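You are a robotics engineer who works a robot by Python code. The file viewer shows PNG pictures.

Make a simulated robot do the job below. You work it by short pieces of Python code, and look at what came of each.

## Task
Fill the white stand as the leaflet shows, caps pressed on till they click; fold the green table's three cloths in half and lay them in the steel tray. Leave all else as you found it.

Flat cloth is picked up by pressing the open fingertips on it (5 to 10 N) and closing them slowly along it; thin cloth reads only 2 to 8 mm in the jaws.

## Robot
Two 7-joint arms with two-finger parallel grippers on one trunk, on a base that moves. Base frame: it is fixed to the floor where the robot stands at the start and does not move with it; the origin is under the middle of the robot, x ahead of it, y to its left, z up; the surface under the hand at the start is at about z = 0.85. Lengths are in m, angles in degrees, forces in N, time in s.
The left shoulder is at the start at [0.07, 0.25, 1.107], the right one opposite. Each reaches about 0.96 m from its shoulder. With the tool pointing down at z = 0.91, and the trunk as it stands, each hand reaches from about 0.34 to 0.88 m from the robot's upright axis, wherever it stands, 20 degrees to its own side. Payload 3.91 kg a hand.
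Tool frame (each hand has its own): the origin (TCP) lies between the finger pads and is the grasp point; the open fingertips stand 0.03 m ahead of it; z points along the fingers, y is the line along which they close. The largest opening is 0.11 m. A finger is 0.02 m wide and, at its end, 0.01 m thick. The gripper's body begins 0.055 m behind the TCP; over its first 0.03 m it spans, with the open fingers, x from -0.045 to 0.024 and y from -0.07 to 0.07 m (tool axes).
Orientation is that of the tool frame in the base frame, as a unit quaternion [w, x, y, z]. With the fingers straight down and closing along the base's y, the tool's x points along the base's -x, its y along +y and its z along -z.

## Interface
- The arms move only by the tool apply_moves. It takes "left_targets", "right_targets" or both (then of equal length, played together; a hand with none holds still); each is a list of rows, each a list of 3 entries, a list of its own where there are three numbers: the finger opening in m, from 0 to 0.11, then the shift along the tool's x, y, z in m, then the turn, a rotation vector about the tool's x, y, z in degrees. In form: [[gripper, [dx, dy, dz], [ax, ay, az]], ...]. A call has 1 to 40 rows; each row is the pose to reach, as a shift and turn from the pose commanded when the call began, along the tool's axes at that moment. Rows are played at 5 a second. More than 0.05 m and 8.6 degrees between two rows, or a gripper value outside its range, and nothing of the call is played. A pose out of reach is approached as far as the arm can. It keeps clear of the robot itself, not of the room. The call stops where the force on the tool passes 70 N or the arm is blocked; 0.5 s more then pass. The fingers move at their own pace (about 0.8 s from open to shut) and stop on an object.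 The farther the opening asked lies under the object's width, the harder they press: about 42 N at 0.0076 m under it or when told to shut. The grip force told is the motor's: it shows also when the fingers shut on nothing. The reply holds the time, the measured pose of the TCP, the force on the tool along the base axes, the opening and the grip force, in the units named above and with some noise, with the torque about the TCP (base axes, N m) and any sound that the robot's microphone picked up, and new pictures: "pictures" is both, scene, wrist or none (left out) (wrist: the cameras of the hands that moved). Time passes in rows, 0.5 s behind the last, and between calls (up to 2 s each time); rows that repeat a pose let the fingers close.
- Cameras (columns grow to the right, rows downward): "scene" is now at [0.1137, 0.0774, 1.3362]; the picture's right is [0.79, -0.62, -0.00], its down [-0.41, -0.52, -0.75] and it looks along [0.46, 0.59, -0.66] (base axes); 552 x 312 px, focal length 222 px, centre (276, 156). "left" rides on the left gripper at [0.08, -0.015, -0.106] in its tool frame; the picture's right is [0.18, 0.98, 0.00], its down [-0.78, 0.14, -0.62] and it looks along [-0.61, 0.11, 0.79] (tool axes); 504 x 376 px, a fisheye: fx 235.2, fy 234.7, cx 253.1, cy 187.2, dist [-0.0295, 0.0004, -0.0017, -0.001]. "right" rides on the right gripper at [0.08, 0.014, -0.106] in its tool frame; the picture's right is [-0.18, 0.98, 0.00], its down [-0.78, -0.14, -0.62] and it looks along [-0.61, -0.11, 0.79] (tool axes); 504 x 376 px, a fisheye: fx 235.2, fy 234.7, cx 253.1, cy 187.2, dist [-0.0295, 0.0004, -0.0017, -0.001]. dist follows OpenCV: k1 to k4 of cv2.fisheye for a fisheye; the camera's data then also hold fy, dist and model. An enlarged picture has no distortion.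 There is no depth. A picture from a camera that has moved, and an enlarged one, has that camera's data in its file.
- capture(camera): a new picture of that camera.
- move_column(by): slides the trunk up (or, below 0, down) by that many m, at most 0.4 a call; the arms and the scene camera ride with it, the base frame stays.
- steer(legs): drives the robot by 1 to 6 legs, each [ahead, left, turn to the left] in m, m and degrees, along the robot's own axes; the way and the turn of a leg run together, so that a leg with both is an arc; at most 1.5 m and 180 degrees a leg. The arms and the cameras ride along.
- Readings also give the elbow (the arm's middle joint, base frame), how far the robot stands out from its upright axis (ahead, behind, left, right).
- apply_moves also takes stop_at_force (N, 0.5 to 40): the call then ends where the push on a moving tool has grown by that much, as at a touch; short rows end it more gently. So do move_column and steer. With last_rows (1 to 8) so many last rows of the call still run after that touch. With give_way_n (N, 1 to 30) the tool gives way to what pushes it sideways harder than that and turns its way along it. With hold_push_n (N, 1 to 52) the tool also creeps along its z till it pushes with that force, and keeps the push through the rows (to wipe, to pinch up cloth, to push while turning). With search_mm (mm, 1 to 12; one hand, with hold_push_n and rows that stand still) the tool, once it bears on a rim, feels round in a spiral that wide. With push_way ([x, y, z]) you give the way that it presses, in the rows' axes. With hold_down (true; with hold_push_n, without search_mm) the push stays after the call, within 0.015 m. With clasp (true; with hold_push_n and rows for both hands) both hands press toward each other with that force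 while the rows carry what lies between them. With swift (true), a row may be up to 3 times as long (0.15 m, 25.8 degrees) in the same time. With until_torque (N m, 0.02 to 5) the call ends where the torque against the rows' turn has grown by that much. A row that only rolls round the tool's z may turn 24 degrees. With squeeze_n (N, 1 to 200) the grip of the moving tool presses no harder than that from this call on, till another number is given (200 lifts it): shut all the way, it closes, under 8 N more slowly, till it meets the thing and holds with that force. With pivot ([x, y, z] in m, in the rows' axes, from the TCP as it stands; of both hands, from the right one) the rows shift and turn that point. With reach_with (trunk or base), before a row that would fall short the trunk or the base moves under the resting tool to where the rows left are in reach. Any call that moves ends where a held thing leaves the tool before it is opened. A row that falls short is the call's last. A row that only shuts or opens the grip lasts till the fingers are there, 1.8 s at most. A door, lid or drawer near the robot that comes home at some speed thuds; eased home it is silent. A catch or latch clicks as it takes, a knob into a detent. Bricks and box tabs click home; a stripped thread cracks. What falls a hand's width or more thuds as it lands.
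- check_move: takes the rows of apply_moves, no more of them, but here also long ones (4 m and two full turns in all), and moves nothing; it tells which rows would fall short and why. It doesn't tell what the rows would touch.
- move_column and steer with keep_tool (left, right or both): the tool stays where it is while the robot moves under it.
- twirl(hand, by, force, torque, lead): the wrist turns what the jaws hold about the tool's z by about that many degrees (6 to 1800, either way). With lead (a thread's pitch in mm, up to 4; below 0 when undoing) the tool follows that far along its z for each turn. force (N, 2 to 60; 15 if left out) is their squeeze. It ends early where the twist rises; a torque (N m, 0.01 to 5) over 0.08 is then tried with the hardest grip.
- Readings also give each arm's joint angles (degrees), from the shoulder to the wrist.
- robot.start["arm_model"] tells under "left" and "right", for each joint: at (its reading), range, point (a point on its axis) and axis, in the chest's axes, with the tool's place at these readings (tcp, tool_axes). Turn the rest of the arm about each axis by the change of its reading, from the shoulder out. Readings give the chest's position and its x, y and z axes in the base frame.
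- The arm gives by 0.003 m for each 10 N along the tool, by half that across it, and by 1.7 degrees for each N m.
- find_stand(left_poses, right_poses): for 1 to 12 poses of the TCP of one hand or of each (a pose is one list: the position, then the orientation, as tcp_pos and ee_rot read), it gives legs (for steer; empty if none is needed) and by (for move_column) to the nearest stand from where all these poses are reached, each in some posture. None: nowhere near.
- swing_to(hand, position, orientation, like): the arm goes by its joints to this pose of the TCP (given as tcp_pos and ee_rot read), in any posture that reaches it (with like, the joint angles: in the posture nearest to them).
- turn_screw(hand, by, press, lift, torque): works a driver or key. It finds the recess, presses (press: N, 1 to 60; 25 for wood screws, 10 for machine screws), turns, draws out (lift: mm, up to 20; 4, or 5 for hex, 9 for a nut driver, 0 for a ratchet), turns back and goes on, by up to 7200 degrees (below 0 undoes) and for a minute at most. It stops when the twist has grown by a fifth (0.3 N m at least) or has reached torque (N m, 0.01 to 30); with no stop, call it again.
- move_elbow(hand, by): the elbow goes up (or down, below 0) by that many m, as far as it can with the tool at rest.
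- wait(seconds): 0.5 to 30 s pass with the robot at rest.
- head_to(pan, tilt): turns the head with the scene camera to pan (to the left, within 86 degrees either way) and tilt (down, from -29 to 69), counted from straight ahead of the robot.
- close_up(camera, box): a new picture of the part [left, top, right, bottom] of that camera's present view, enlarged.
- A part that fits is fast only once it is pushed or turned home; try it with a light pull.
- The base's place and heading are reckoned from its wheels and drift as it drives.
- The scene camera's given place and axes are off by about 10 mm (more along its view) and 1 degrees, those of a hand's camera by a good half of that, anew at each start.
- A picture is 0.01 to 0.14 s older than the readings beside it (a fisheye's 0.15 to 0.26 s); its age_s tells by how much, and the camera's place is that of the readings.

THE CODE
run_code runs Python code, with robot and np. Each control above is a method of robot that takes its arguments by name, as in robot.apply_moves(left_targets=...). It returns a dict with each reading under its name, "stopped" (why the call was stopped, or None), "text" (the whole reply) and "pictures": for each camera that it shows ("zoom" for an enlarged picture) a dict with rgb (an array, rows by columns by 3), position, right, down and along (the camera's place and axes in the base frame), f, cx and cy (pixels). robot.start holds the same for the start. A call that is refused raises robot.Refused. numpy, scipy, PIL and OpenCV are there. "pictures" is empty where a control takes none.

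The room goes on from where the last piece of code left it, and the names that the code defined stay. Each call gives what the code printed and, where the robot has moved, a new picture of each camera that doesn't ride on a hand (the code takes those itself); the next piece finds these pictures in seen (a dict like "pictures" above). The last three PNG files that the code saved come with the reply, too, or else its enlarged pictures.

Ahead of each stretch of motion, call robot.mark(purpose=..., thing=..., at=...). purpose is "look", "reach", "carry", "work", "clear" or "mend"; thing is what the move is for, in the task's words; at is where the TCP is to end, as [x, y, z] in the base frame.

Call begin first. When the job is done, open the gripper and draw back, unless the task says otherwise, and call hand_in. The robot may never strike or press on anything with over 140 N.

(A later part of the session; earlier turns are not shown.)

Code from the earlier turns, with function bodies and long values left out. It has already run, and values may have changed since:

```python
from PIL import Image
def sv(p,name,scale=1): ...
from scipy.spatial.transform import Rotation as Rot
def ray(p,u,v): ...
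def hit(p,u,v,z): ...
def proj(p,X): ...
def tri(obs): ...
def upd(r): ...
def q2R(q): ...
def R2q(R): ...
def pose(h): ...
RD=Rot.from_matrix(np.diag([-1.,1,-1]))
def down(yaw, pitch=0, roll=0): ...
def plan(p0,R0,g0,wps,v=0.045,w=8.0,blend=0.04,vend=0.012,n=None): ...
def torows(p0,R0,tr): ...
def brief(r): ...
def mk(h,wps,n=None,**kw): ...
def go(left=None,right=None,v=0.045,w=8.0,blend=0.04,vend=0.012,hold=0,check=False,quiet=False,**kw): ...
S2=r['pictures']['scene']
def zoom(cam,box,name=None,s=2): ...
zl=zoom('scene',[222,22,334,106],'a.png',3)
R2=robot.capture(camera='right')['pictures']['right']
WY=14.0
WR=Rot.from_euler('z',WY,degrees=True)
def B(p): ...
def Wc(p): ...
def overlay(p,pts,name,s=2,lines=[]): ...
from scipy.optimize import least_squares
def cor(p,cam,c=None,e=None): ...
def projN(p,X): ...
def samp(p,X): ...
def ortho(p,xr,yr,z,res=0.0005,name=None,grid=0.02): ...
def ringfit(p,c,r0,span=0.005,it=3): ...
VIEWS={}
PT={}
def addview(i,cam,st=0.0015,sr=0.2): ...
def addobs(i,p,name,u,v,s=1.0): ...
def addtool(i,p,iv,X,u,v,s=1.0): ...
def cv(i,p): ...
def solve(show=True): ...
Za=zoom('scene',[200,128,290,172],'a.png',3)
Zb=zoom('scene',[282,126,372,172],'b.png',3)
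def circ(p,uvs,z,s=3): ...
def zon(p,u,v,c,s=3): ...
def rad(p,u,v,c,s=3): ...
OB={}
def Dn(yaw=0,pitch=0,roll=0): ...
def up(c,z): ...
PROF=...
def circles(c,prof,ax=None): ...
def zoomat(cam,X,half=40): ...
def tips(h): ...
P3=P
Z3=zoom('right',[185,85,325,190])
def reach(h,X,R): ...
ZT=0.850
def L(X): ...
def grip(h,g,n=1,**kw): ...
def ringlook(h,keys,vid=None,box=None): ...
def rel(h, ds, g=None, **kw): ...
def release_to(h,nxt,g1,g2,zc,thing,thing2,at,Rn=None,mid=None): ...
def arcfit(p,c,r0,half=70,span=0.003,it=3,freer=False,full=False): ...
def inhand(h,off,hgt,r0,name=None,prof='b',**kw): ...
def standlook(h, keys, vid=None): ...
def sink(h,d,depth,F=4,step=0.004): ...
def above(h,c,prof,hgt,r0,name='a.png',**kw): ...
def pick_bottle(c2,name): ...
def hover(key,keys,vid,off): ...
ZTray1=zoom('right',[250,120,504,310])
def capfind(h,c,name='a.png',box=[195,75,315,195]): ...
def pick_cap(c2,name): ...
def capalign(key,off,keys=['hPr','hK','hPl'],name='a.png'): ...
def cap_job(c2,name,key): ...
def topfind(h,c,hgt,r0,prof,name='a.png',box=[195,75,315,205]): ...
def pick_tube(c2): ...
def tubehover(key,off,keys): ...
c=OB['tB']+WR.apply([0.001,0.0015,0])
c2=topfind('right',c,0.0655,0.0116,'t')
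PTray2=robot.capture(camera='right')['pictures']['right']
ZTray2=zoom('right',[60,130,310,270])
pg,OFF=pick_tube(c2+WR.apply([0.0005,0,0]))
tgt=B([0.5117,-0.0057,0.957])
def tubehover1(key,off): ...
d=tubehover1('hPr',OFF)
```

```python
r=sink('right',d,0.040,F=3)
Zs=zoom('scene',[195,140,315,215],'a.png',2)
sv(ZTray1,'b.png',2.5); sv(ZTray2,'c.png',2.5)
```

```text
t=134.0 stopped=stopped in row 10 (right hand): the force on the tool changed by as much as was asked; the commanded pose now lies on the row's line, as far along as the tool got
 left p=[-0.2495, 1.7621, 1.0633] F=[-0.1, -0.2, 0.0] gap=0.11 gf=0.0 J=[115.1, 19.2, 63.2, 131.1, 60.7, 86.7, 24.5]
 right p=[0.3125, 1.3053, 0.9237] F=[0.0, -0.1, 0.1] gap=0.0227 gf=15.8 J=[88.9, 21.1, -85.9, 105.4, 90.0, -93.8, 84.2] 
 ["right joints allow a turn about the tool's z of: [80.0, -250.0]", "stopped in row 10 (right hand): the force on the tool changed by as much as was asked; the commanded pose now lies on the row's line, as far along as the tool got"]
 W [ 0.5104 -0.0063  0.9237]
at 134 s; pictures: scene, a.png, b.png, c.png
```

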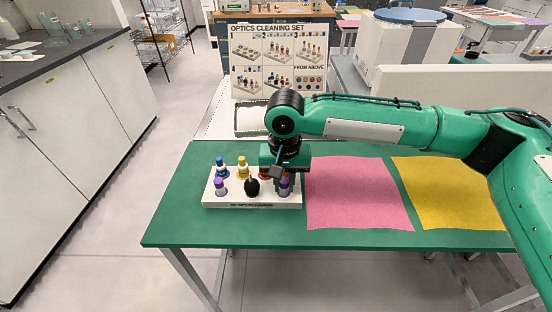

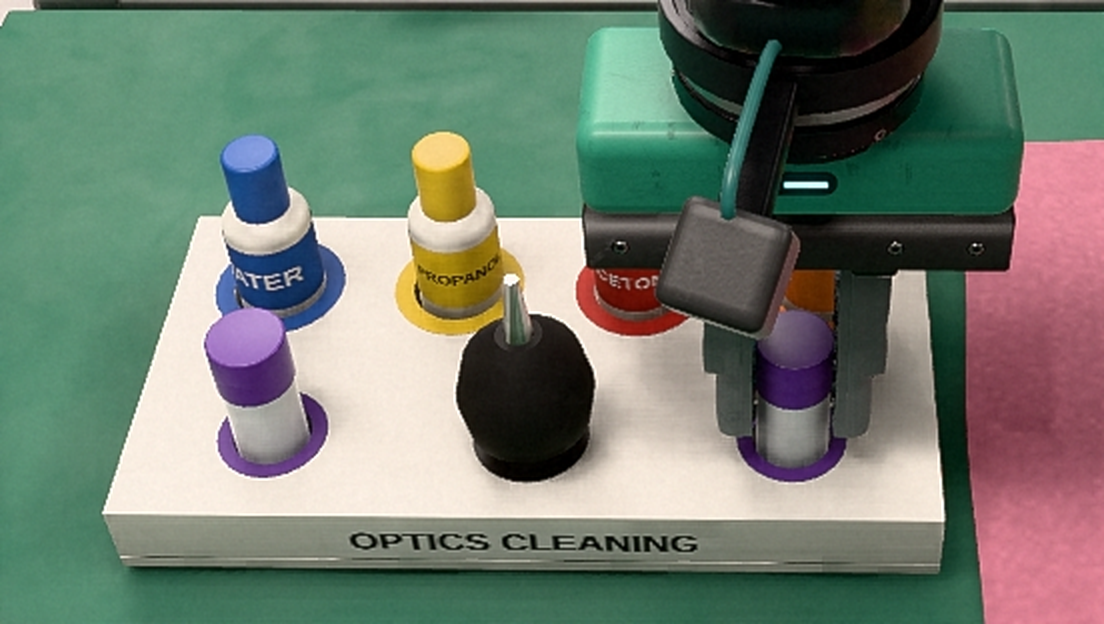

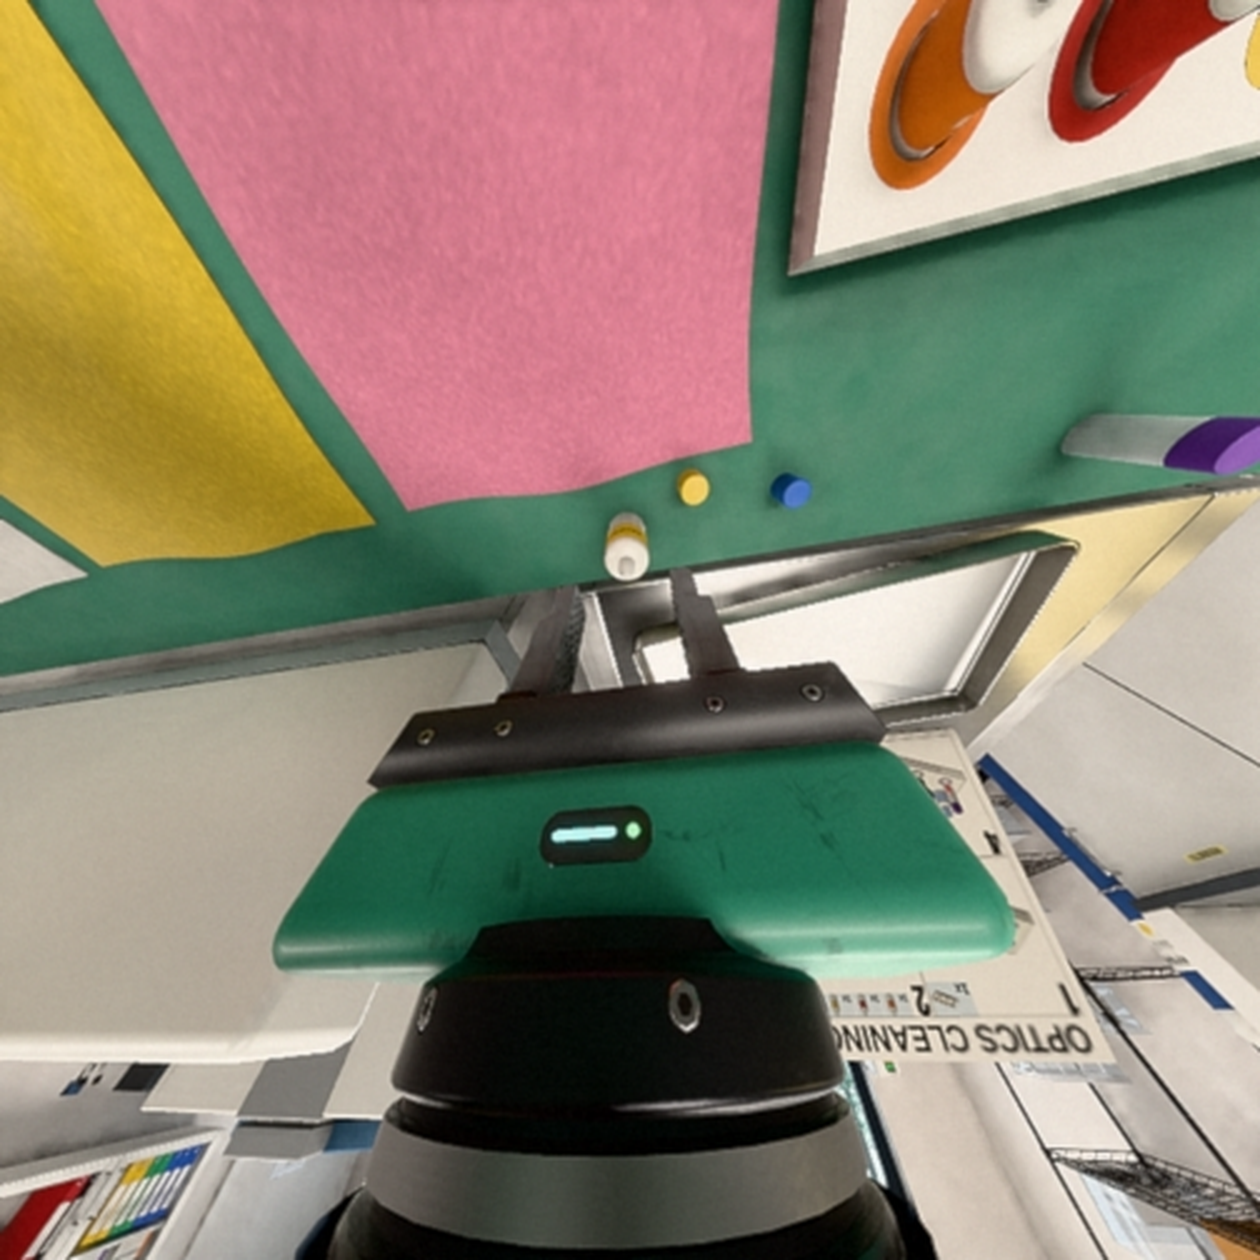

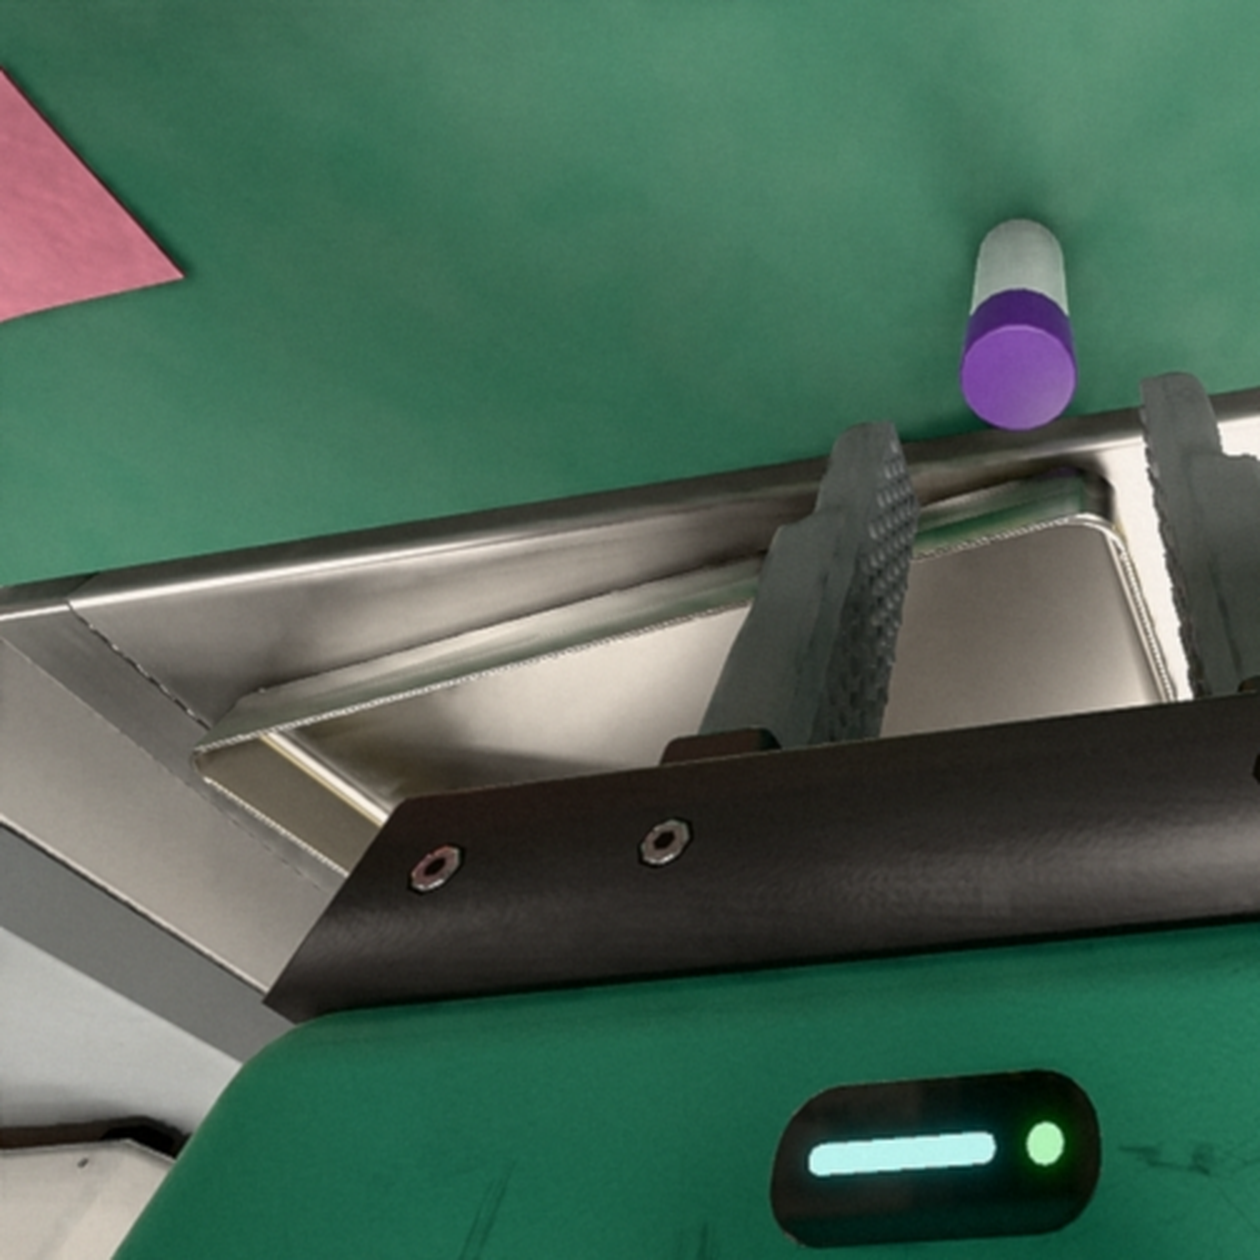

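```python
T1,T2=cor(ZTray1,'right'),cor(ZTray2,'right'); s2=lambda p:cv('S2',p)
o={'FL':[(s2(Za),638/3,168/3),(T1,1079/2.5,545/2.5),(T2,1108/2.5,523/2.5)],
'FR':[(s2(Zb),836/3,52/3),(T1,638/2.5,640/2.5),(T2,196/2.5,757/2.5)],
'BL':[(s2(zl),358/3,931/3),(T1,975/2.5,707/2.5),(cor(P3,'right'),1425/3,668/3)],
'FLbase':[(T1,1040/2.5,531/2.5),(T2,1100/2.5,475/2.5)],
'leafTL':[(s2(zl),271/3,60/3),(T1,1113/2.5,1060/2.5)],
'leafBL':[(s2(zl),310/3,882/3),(T1,950/2.5,732/2.5)]}
TR={}
for k,v in o.items():
    X,e=tri(v); TR[k]=Wc(X); print(k,Wc(X),np.round(e,4))
zr=np.mean([TR[k][2] for k in('FL','FR')])
print('BR',Wc(hit(s2(zl),1235/3,868/3,zr)),'BL',Wc(hit(s2(zl),358/3,931/3,zr)))
print('leafTR',Wc(hit(s2(zl),1388/3,48/3,TR['leafTL'][2])),'leafBR',Wc(hit(s2(zl),1352/3,878/3,TR['leafBL'][2])))
print('bench corner',Wc(tri([(s2(Zb),1517/3,130/3),(cor(Z3,'right'),595/3,1110/3)])[0]))
print('table', [Wc(hit(s2(S2),u/2,v/2,0.85)) for u,v in [(284,491),(381,287),(1073,290)]])
ortho(s2(S2),(0.33,1.15),(-0.95,0.36),0.851,res=0.001,name='a.png',grid=0.05)
ortho(cv('R2',R2),(0.33,0.80),(-0.95,0.1),0.851,res=0.0007,name='b.png',grid=0.05);
```

```text
FL [0.7765 0.164  0.8779] [0.0012 0.0001 0.0012]
FR [ 0.8169 -0.1611  0.8769] [0.0045 0.0061 0.0032]
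BL [0.9673 0.1887 0.8809] [0.0009 0.0018 0.0027]
FLbase [0.7759 0.1644 0.8521] [0.0002 0.0002]
leafTL [1.2053 0.2272 1.1124] [0.0005 0.0005]
leafBL [1.0621 0.2275 0.8511] [0.0024 0.0024]
BR [ 1.0172 -0.1389  0.8774] BL [0.9717 0.1899 0.8774]
leafTR [ 1.2037 -0.1913  1.1124] leafBR [ 1.0576 -0.1922  0.8511]
bench corner [ 0.7414 -0.2668  0.9165]
table [array([0.3876, 0.3181, 0.85  ]), array([0.7571, 0.3203, 0.85  ]), array([ 0.7534, -0.8566,  0.85  ])]
at 134 s; pictures: a.png, b.png
```

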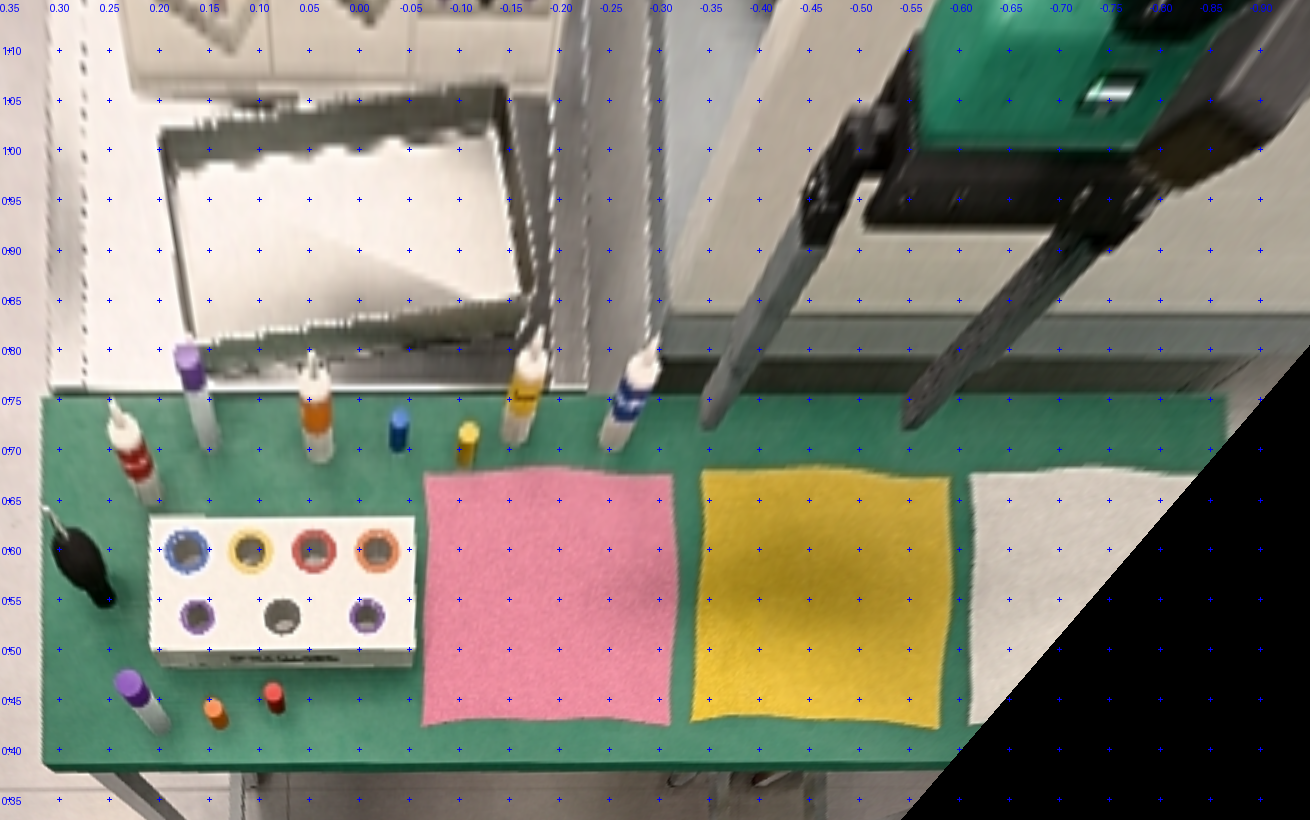

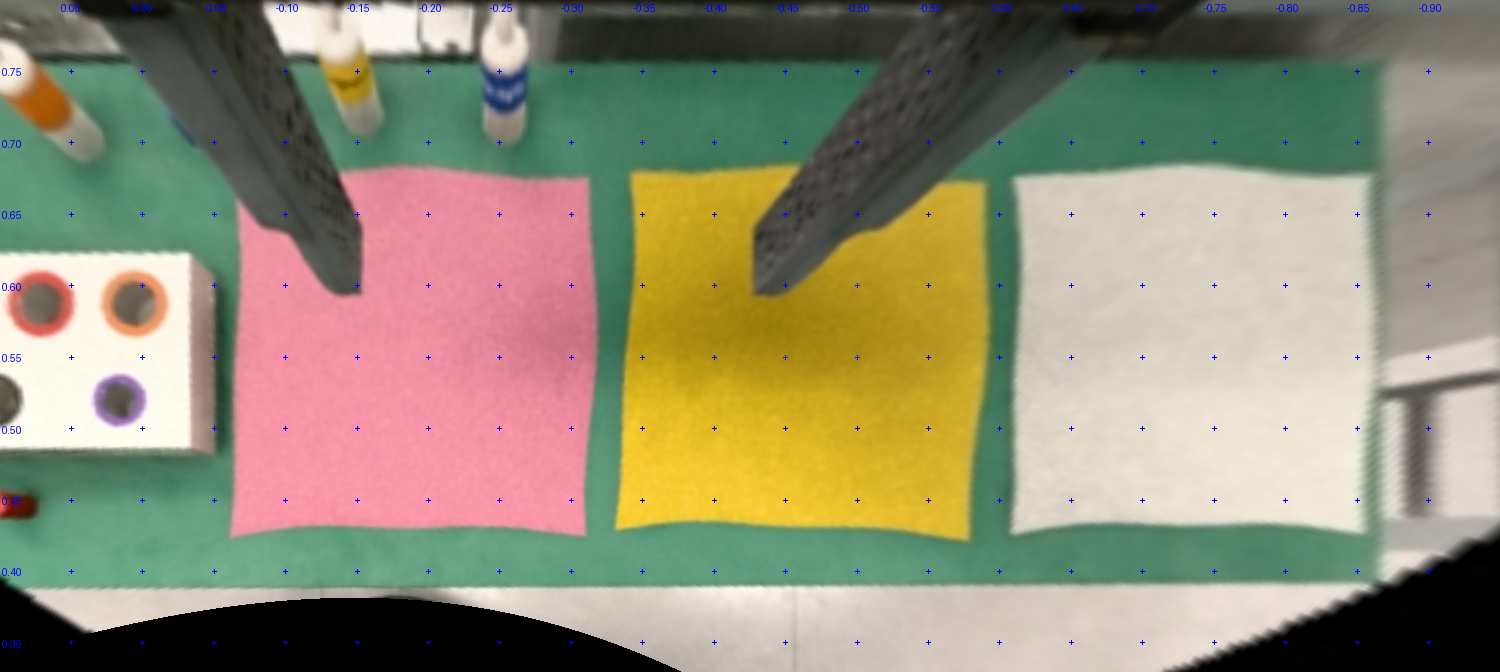

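```python
TC=np.array([0.896,0.0135]); TY=7.2
def HR(h,yaw=0,pitch=0):
    return Rot.from_euler('z',WY+yaw,degrees=True)*Rot.from_euler('y',-pitch,degrees=True)*Rot.from_euler('z',90 if h=='right' else -90,degrees=True)*RD
def HP(h,c,ztip,yaw=0,pitch=0,half=0.10):
    # c: W xy of the middle between both hands' fingertips; returns TCP (base frame), orientation
    s=1 if h=='left' else -1; R=HR(h,yaw,pitch)
    tip=B([c[0]-s*half*np.sin(np.radians(yaw)),c[1]+s*half*np.cos(np.radians(yaw)),ztip])
    return tip-R.apply([0,0,0.03]),R
def TP(a,b=0): # tray coordinates -> W xy
    t=np.radians(TY); return TC+a*np.array([np.cos(t),np.sin(t)])+b*np.array([-np.sin(t),np.cos(t)])
def PL(h,*a,**k):
    p,R=HP(h,*a,**k); return [float(x) for x in p]+R2q(R)
for lab,ps in dict(tray=[(TP(0.08),0.99,TY,25),(TP(-0.03),0.858,TY,30)],both=[(TP(0.08),0.99,TY,25),(TP(-0.03),0.858,TY,30),([0.55,-0.187],0.852,0,0),([0.55,-0.187],1.03,0,0)]).items():
    print(lab,robot.find_stand(left_poses=[PL('left',*p) for p in ps],right_poses=[PL('right',*p) for p in ps])['text'])
p_,R_=pose('right')
Lw=[(B([0.33,0.40,1.08]),Dn(-40),0.06,0.12),(*HP('left',[0.45,-0.10],1.02),0.055)]
Rw=[(up(p_,1.0),R_,0.04,0.02),(*HP('right',[0.45,-0.10],1.02),0.055)]
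go(left=Lw,right=Rw,check=True)
print('machine top',Wc(tri([(s2(S2),752/2,140/2),(T1,378/2.5,1052/2.5)])[0]),tri([(s2(S2),752/2,140/2),(T1,378/2.5,1052/2.5)])[1])
```

```text
tray legs: [[0.225, 0.0, 0.0]]
by: 0.0
both legs: [[0.225, -0.15, 0.0]]
by: 0.1
18 left hand would fall short: row 7, 8, 9, 10, 11, 12, 13, 14, 15, 16, 17, 18 (row 7: joint 2, 6 at its end (1 is at the shoulder); short by 0.005 m and 0.0 degrees; the last pose is in reach with the trunk moved by -0.15 m; with reach_with the robot looks for a place from which the rows are in reach)
machine top [ 0.8153 -0.2714  1.0863] [0.005941233527001162, 0.005941233527000801]
at 134 s; pictures: scene
```

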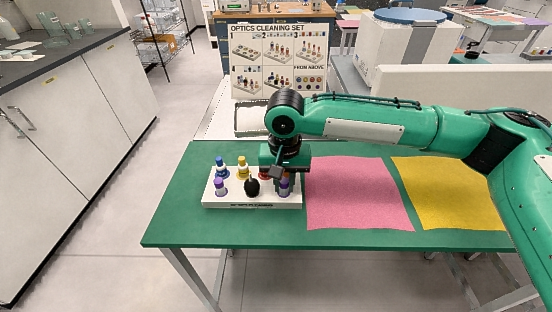

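```python
AM=robot.start['arm_model']
def fk(h,q):
    m=AM[h]; Rm=np.eye(3); t=np.zeros(3); pts_=[]
    for i in range(7):
        a=np.array(m['axis'][i]); a/=np.linalg.norm(a); p=np.array(m['point'][i])
        pts_.append(Rm@p+t)
        Ri=Rot.from_rotvec(a*np.radians(q[i]-m['at'][i])).as_matrix()
        t=t+Rm@(p-Ri@p); Rm=Rm@Ri
    return Rm@np.array(m['tcp'])+t,Rm@np.array(m['tool_axes']).T,np.array(pts_)
def ik(h,p,R,q0,base=(0,0),zc=1.10):
    # p,R in the base frame; the robot at W (base), heading WY
    pl=Wc(p)-np.array([base[0]+0.004,base[1]+0.002,zc]); Rl=(WR.inv()*R).as_matrix(); rg=np.array(AM[h]['range'])
    def f(q):
        a,b,P_=fk(h,q); return np.r_[(a-pl)*1000,np.degrees(Rot.from_matrix(b@Rl.T).as_rotvec())*3,(q-q0)*0.003,(abs(q[2])-85)*0.01]
    s=least_squares(f,np.clip(q0,rg[:,0]+3.1,rg[:,1]-3.1),bounds=(rg[:,0]+3,rg[:,1]-3))
    return np.round(s.x,0),round(float(np.linalg.norm(s.fun[:6])),1),np.round(fk(h,s.x)[2][3]+[base[0],base[1],zc],2)
q0={'left':np.array([92,10,85,80,90,95,-90.]),'right':np.array([92,10,-85,80,90,-95,-10.])}
for base in [(0.10,-0.087),(0.13,-0.06),(0.13,0.0)]:
    print(base)
    for lab,a in dict(far=(TP(0.08),0.96,TY,25),far30=(TP(0.08),0.96,TY,35),near=(TP(-0.03),0.858,TY,30),pink=([0.55,-0.187],0.852,0,0),pinkup=([0.55,-0.187],1.0,0,0)).items():
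        print(' ',lab,[ik(h,*HP(h,*a),q0[h],base) for h in('left','right')])
```

```text
(0.1, -0.087)
  far [(array([115., -20., 144.,  53.,  47.,  50.,  81.]), 1.7, array([0.52, 0.04, 1.25])), (array([ 94., -13., -86.,  13.,  79., -71., -71.]), 0.0, array([ 0.55, -0.23,  1.13]))]
  far30 [(array([116., -20., 144.,  57.,  55.,  43.,  73.]), 23.7, array([0.52, 0.04, 1.25])), (array([ 92.,   0., -86.,  41.,  68., -65., -53.]), 0.0, array([ 0.57, -0.32,  1.12]))]
  near [(array([113., -20., 144.,  72.,  74.,  51.,  50.]), 76.6, array([0.52, 0.04, 1.24])), (array([ 83.,  13., -87.,  72.,  59., -71., -34.]), 0.0, array([ 0.56, -0.41,  1.05]))]
  pink [(array([118., -20., 144., 113.,  82.,  93.,  14.]), 265.1, array([0.51, 0.04, 1.26])), (array([ 82.,  52., -86., 126.,  85., -92., -16.]), 0.0, array([ 0.43, -0.64,  1.06]))]
  pinkup [(array([142., -20., 144., 120.,  71.,  96.,  23.]), 265.7, array([0.41, 0.04, 1.39])), (array([102.,  51., -84., 123., 105., -99., -16.]), 0.0, array([ 0.43, -0.64,  1.16]))]
(0.13, -0.06)
  far [(array([115., -20., 144.,  51.,  48.,  57.,  81.]), 28.7, array([0.55, 0.06, 1.25])), (array([ 93.,   3., -86.,  42.,  75., -74., -56.]), 0.0, array([ 0.6 , -0.31,  1.12]))]
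  far30 [(array([116., -20., 144.,  56.,  56.,  51.,  73.]), 51.3, array([0.54, 0.06, 1.25])), (array([ 91.,   9., -86.,  56.,  66., -68., -46.]), 0.0, array([ 0.59, -0.35,  1.11]))]
  near [(array([114., -20., 144.,  74.,  76.,  58.,  47.]), 103.5, array([0.55, 0.06, 1.24])), (array([ 82.,  19., -87.,  82.,  58., -73., -31.]), 0.0, array([ 0.58, -0.42,  1.05]))]
  pink [(array([121., -20., 144., 132.,  89.,  93.,  -7.]), 288.1, array([0.53, 0.06, 1.29])), (array([ 81.,  58., -86., 132.,  85., -91., -16.]), 0.0, array([ 0.42, -0.64,  1.07]))]
  pinkup [(array([148., -20., 144., 139.,  77.,  91.,   5.]), 286.5, array([0.41, 0.06, 1.42])), (array([103.,  56., -84., 129., 107., -99., -16.]), 0.0, array([ 0.43, -0.63,  1.16]))]
(0.13, 0.0)
  far [(array([109., -20., 144.,  35.,  41.,  67.,  94.]), 43.8, array([0.56, 0.12, 1.21])), (array([ 93.,  10., -86.,  49.,  76., -74., -57.]), 0.0, array([ 0.59, -0.3 ,  1.12]))]
  far30 [(array([110., -20., 144.,  37.,  43.,  62.,  92.]), 68.9, array([0.56, 0.12, 1.22])), (array([ 91.,  16., -86.,  61.,  66., -67., -48.]), 0.0, array([ 0.59, -0.34,  1.11]))]
  near [(array([107., -20., 144.,  52.,  59.,  69.,  74.]), 130.2, array([0.56, 0.12, 1.2 ])), (array([ 82.,  27., -87.,  86.,  59., -72., -34.]), 0.0, array([ 0.56, -0.41,  1.05]))]
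  pink [(array([120., -20., 144., 133.,  90.,  97.,  -9.]), 339.0, array([0.53, 0.12, 1.28])), (array([ 81.,  67., -86., 132.,  85., -90., -26.]), 0.0, array([ 0.37, -0.61,  1.08]))]
  pinkup [(array([147., -20., 144., 141.,  78.,  95.,   2.]), 336.3, array([0.42, 0.12, 1.41])), (array([ 103.,   66.,  -84.,  128.,  106., -101.,  -25.]), 0.0, array([ 0.37, -0.61,  1.14]))]
at 134 s; pictures: none, as the robot has not moved
```

```python
print(ik('left',B([0.5,0.25,1.0]),Dn(),np.array([92,40,-85,100,90,-95,60.])),ik('right',B([0.5,-0.25,1.0]),Dn(),np.array([92,40,-85,100,90,-95,60.])))
q0={'left':np.array([92,10,-85,80,90,-95,-10.]),'right':np.array([92,10,-85,80,90,-95,-10.])}
for base in [(0.10,-0.087),(0.12,-0.05)]:
    print(base)
    for lab,a in dict(far=(TP(0.08),0.96,TY,25),far30=(TP(0.08),0.96,TY,35),near=(TP(-0.03),0.858,TY,30),pink=([0.55,-0.187],0.852,0,0),pinkup=([0.55,-0.187],1.0,0,0)).items():
        print(' ',lab,[ik(h,*HP(h,*a),q0[h],base) for h in('left','right')])
```

```text
(array([ 97.,  55., -85., 117.,  99., -98.,  63.]), 0.0, array([0.31, 0.56, 1.13])) (array([ 97.,  55., -85., 117.,  99., -98.,  63.]), 0.0, array([ 0.31, -0.57,  1.13]))
(0.1, -0.087)
  far [(array([ 93.,  21., -86.,  54.,  73., -77., -49.]), 0.0, array([0.54, 0.29, 1.12])), (array([ 94., -13., -86.,  13.,  79., -71., -71.]), 0.0, array([ 0.55, -0.23,  1.13]))]
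  far30 [(array([ 91.,  26., -86.,  65.,  63., -71., -41.]), 0.0, array([0.53, 0.32, 1.11])), (array([ 92.,   0., -86.,  41.,  68., -65., -53.]), 0.0, array([ 0.57, -0.32,  1.12]))]
  near [(array([ 82.,  35., -86.,  88.,  57., -75., -26.]), 0.0, array([0.5 , 0.38, 1.06])), (array([ 83.,  13., -87.,  72.,  59., -71., -34.]), 0.0, array([ 0.56, -0.41,  1.05]))]
  pink [(array([ 82.,  20., -86., 114.,  83., -94.,   3.]), 0.0, array([0.54, 0.28, 1.05])), (array([ 82.,  52., -86., 126.,  85., -92., -16.]), 0.0, array([ 0.43, -0.64,  1.06]))]
  pinkup [(array([101.,  20., -84., 111., 104., -95.,   2.]), 0.0, array([0.54, 0.28, 1.18])), (array([102.,  51., -84., 123., 105., -99., -16.]), 0.0, array([ 0.43, -0.64,  1.16]))]
(0.12, -0.05)
  far [(array([ 93.,  21., -86.,  59.,  72., -78., -43.]), 0.0, array([0.57, 0.32, 1.12])), (array([ 93.,   2., -86.,  39.,  76., -74., -59.]), 0.0, array([ 0.59, -0.3 ,  1.13]))]
  far30 [(array([ 91.,  25., -86.,  70.,  62., -73., -35.]), 0.0, array([0.56, 0.35, 1.11])), (array([ 91.,   8., -86.,  54.,  66., -67., -48.]), 0.0, array([ 0.58, -0.34,  1.11]))]
  near [(array([ 82.,  33., -86.,  91.,  56., -78., -21.]), 0.0, array([0.53, 0.4 , 1.06])), (array([ 83.,  20., -87.,  80.,  58., -72., -33.]), 0.0, array([ 0.57, -0.42,  1.05]))]
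  pink [(array([ 81.,  15., -86., 113.,  83., -95.,   7.]), 0.0, array([0.57, 0.28, 1.04])), (array([ 81.,  59., -86., 130.,  85., -91., -19.]), 0.0, array([ 0.41, -0.63,  1.07]))]
  pinkup [(array([102.,  15., -84., 110., 104., -95.,   7.]), 0.0, array([0.57, 0.28, 1.19])), (array([103.,  57., -84., 127., 106., -99., -19.]), 0.0, array([ 0.41, -0.63,  1.15]))]
at 134 s; pictures: none, as the robot has not moved
```

```python
p_,R_=pose('right')
robot.mark(purpose='clear',thing='tube',at=L(p_+[0,0,0.08]))
r=grip('right',0.037,squeeze_n=200)
r=upd(robot.move_column(by=0.08)); brief(r); print(r['chest position'])
robot.mark(purpose='reach',thing='pink cloth',at=L(HP('right',[0.555,-0.187],0.851)[0]))
r=go(right=[(*HP('right',[0.435,-0.117],1.02),0.056)])
Zs=zoom('scene',[195,150,315,235],'a.png',2.5)
```

```text
t=134.5 stopped=None
 left p=[-0.2495, 1.7621, 1.0633] F=[0.0, -0.1, 0.0] gap=0.11 gf=0.0 J=[115.1, 19.2, 63.2, 131.1, 60.7, 86.7, 24.5]
 right p=[0.3123, 1.3062, 0.9238] F=[-0.2, -0.3, 0.2] gap=0.0367 gf=0.1 J=[88.9, 21.0, -85.9, 105.3, 90.0, -93.8, 84.2] 
 ["right joints allow a turn about the tool's z of: [80.0, -250.0]"]
t=136.0 stopped=None
 left p=[-0.2484, 1.7624, 1.1428] F=[-0.1, -0.2, 0.1] gap=0.11 gf=0.1 J=[115.1, 19.2, 63.3, 131.1, 60.7, 86.7, 24.5]
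 right p=[0.3129, 1.306, 1.0024] F=[-0.3, -0.1, 0.3] gap=0.0367 gf=0.2 J=[88.8, 21.0, -85.9, 105.4, 90.0, -93.8, 84.2] 
 []
[-0.1804, 1.1918, 1.1766]
t=139.5 stopped=None
 left p=[-0.2486, 1.7612, 1.1436] F=[0.0, -0.3, -0.1] gap=0.11 gf=0.1 J=[115.0, 19.1, 63.2, 131.1, 60.7, 86.8, 24.6]
 right p=[0.2899, 1.0822, 1.0503] F=[-0.2, 0.1, 0.2] gap=0.0557 gf=0.0 J=[89.5, 55.2, -77.7, 129.2, 97.4, -99.1, -14.9] 
 ["right joints allow a turn about the tool's z of: [190.0, -150.0]"]
at 140 s; pictures: scene, a.png
```

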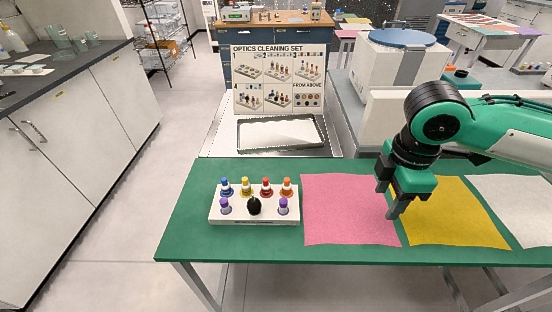

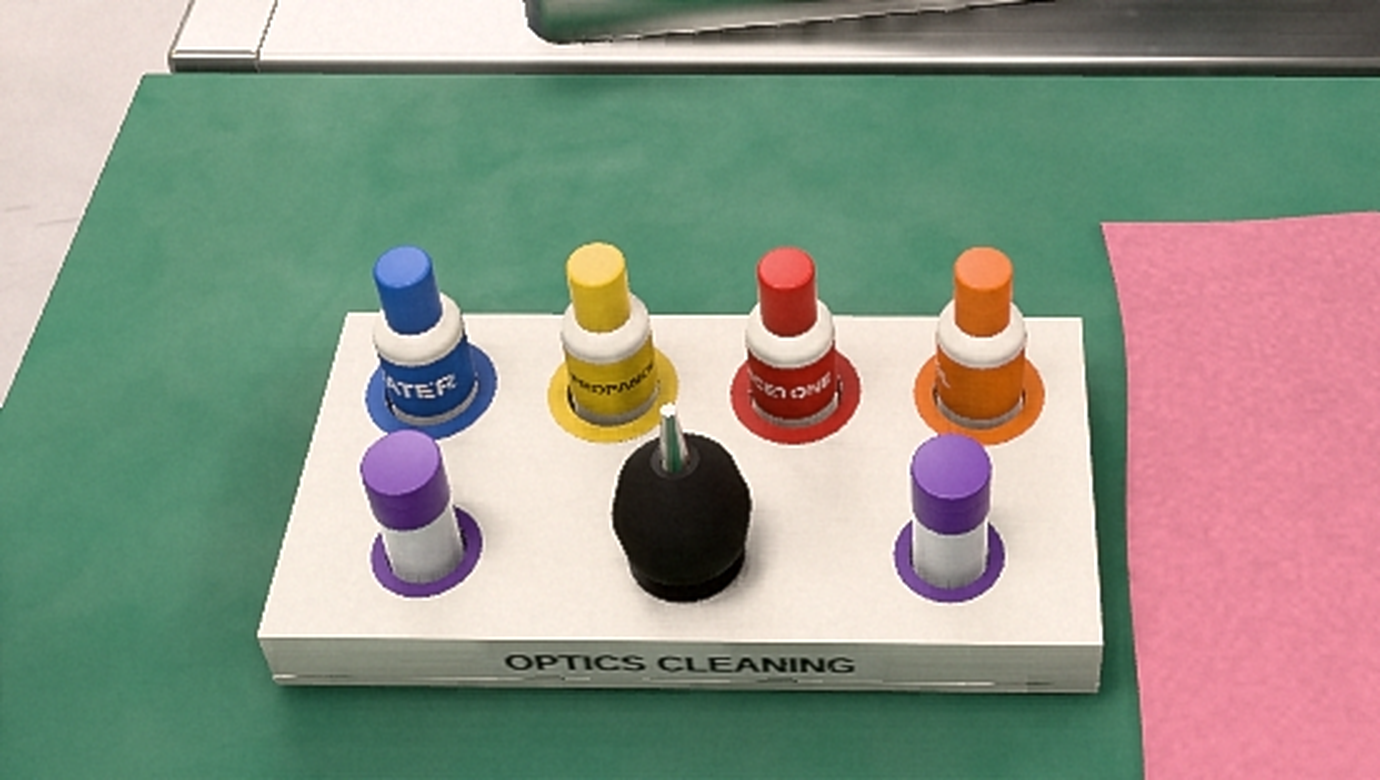

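```python
ZTr=zoom('scene',[215,100,345,170])
def trayline(z,a=0.1025,b=0.1675):
    return [B([*TP(x,y),z]) for x,y in [(-a,-b),(-a,b),(a,b),(a,-b),(-a,-b)]]
overlay(cor(ZTr,'scene'),[],'a.png',2.5,[trayline(0.878),trayline(0.852,0.095,0.16)])
S5=robot.capture(camera='scene')['pictures']['scene']
pl,Rl=HP('left',[0.435,-0.085],1.10)
ql=ik('left',pl,Rl,q0['left'],(0,0),1.177); print(ql)
robot.mark(purpose='reach',thing='pink cloth',at=L(HP('left',[0.555,-0.187],0.851)[0]))
r=upd(robot.swing_to(hand='left',position=L(pl),orientation=R2q(Rl),like=[float(x) for x in ql[0]])); brief(r)
```

```text
(array([105.,  22., -83., 113., 108., -95.,   3.]), 0.0, array([0.43, 0.38, 1.28]))
t=148.3 stopped=None
 left p=[0.234, 1.3079, 1.1297] F=[-0.1, -0.2, -0.3] gap=0.11 gf=0.0 J=[104.2, 21.9, -81.7, 113.9, 107.3, -96.9, 4.0]
 right p=[0.2902, 1.0815, 1.05] F=[-0.2, -0.2, 0.2] gap=0.0557 gf=0.1 J=[90.4, 55.3, -78.6, 129.3, 97.7, -98.6, -14.9] 
 []
at 148 s; pictures: scene, a.png
```

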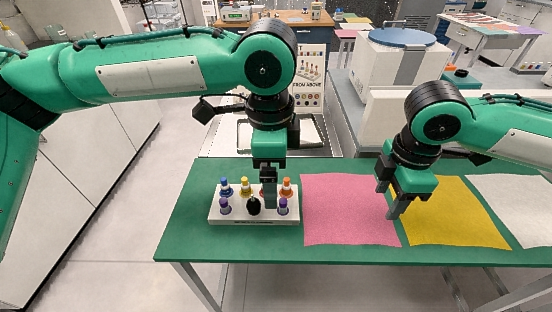

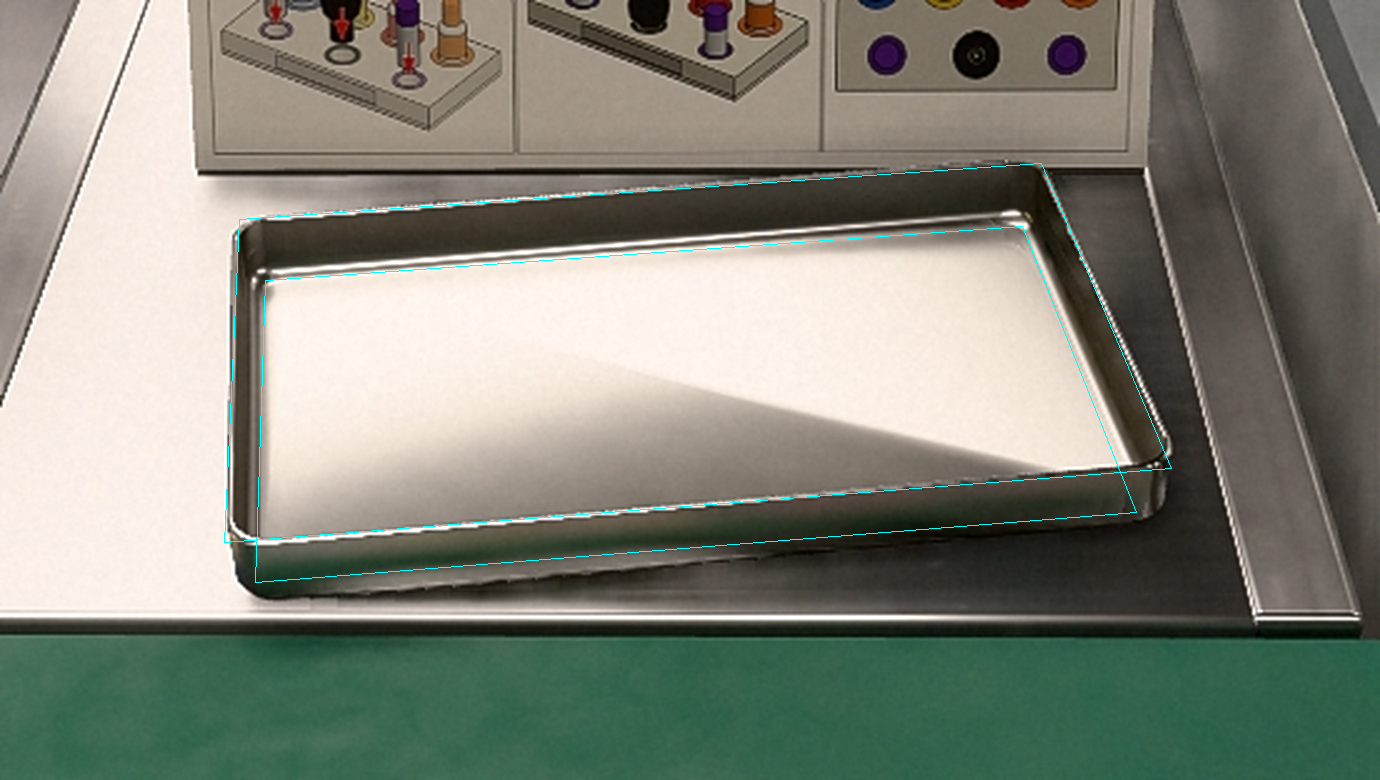

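```python
L6=robot.capture(camera='left')['pictures']['left']; addview('L6','left'); VIEWS['L6']['cpos']=L6['position']
ks=['pinkFL','pinkFR','pinkBR','pinkBL','sFL','sFR','sBL','sBR','yelFL','yelBL']
overlay(L6,[PT[k] for k in ks]+tips('left'),'a.png',3)
Zl1=zoom('left',[100,110,200,210]); Zl2=zoom('left',[310,130,410,230])
im=np.concatenate([Zl1['rgb'],Zl2['rgb']],1); Image.fromarray(im).resize((im.shape[1]*3//2,im.shape[0]*3//2),Image.LANCZOS).save('b.png')
r=upd(robot.steer(legs=[[0.12,-0.07,0]])); brief(r); print(r['robot x, y, heading'],Wc([*r['robot x, y, heading'][:2],0]),r['stands out'])
```

```text
t=150.1 stopped=None
 left p=[0.37, 1.2696, 1.1292] F=[0.1, -0.1, -0.3] gap=0.11 gf=0.0 J=[104.1, 21.9, -81.7, 113.8, 107.3, -96.9, 3.9]
 right p=[0.4258, 1.0428, 1.0491] F=[-0.2, -0.4, -0.1] gap=0.0557 gf=0.2 J=[90.4, 55.3, -78.6, 129.3, 97.7, -98.6, -14.9] 
 []
[-0.0512, 1.1505, 14.1] [ 0.1201 -0.0685  0.    ] [0.51, 0.29, 0.44, 0.64]
at 150 s; pictures: scene, a.png, b.png
```

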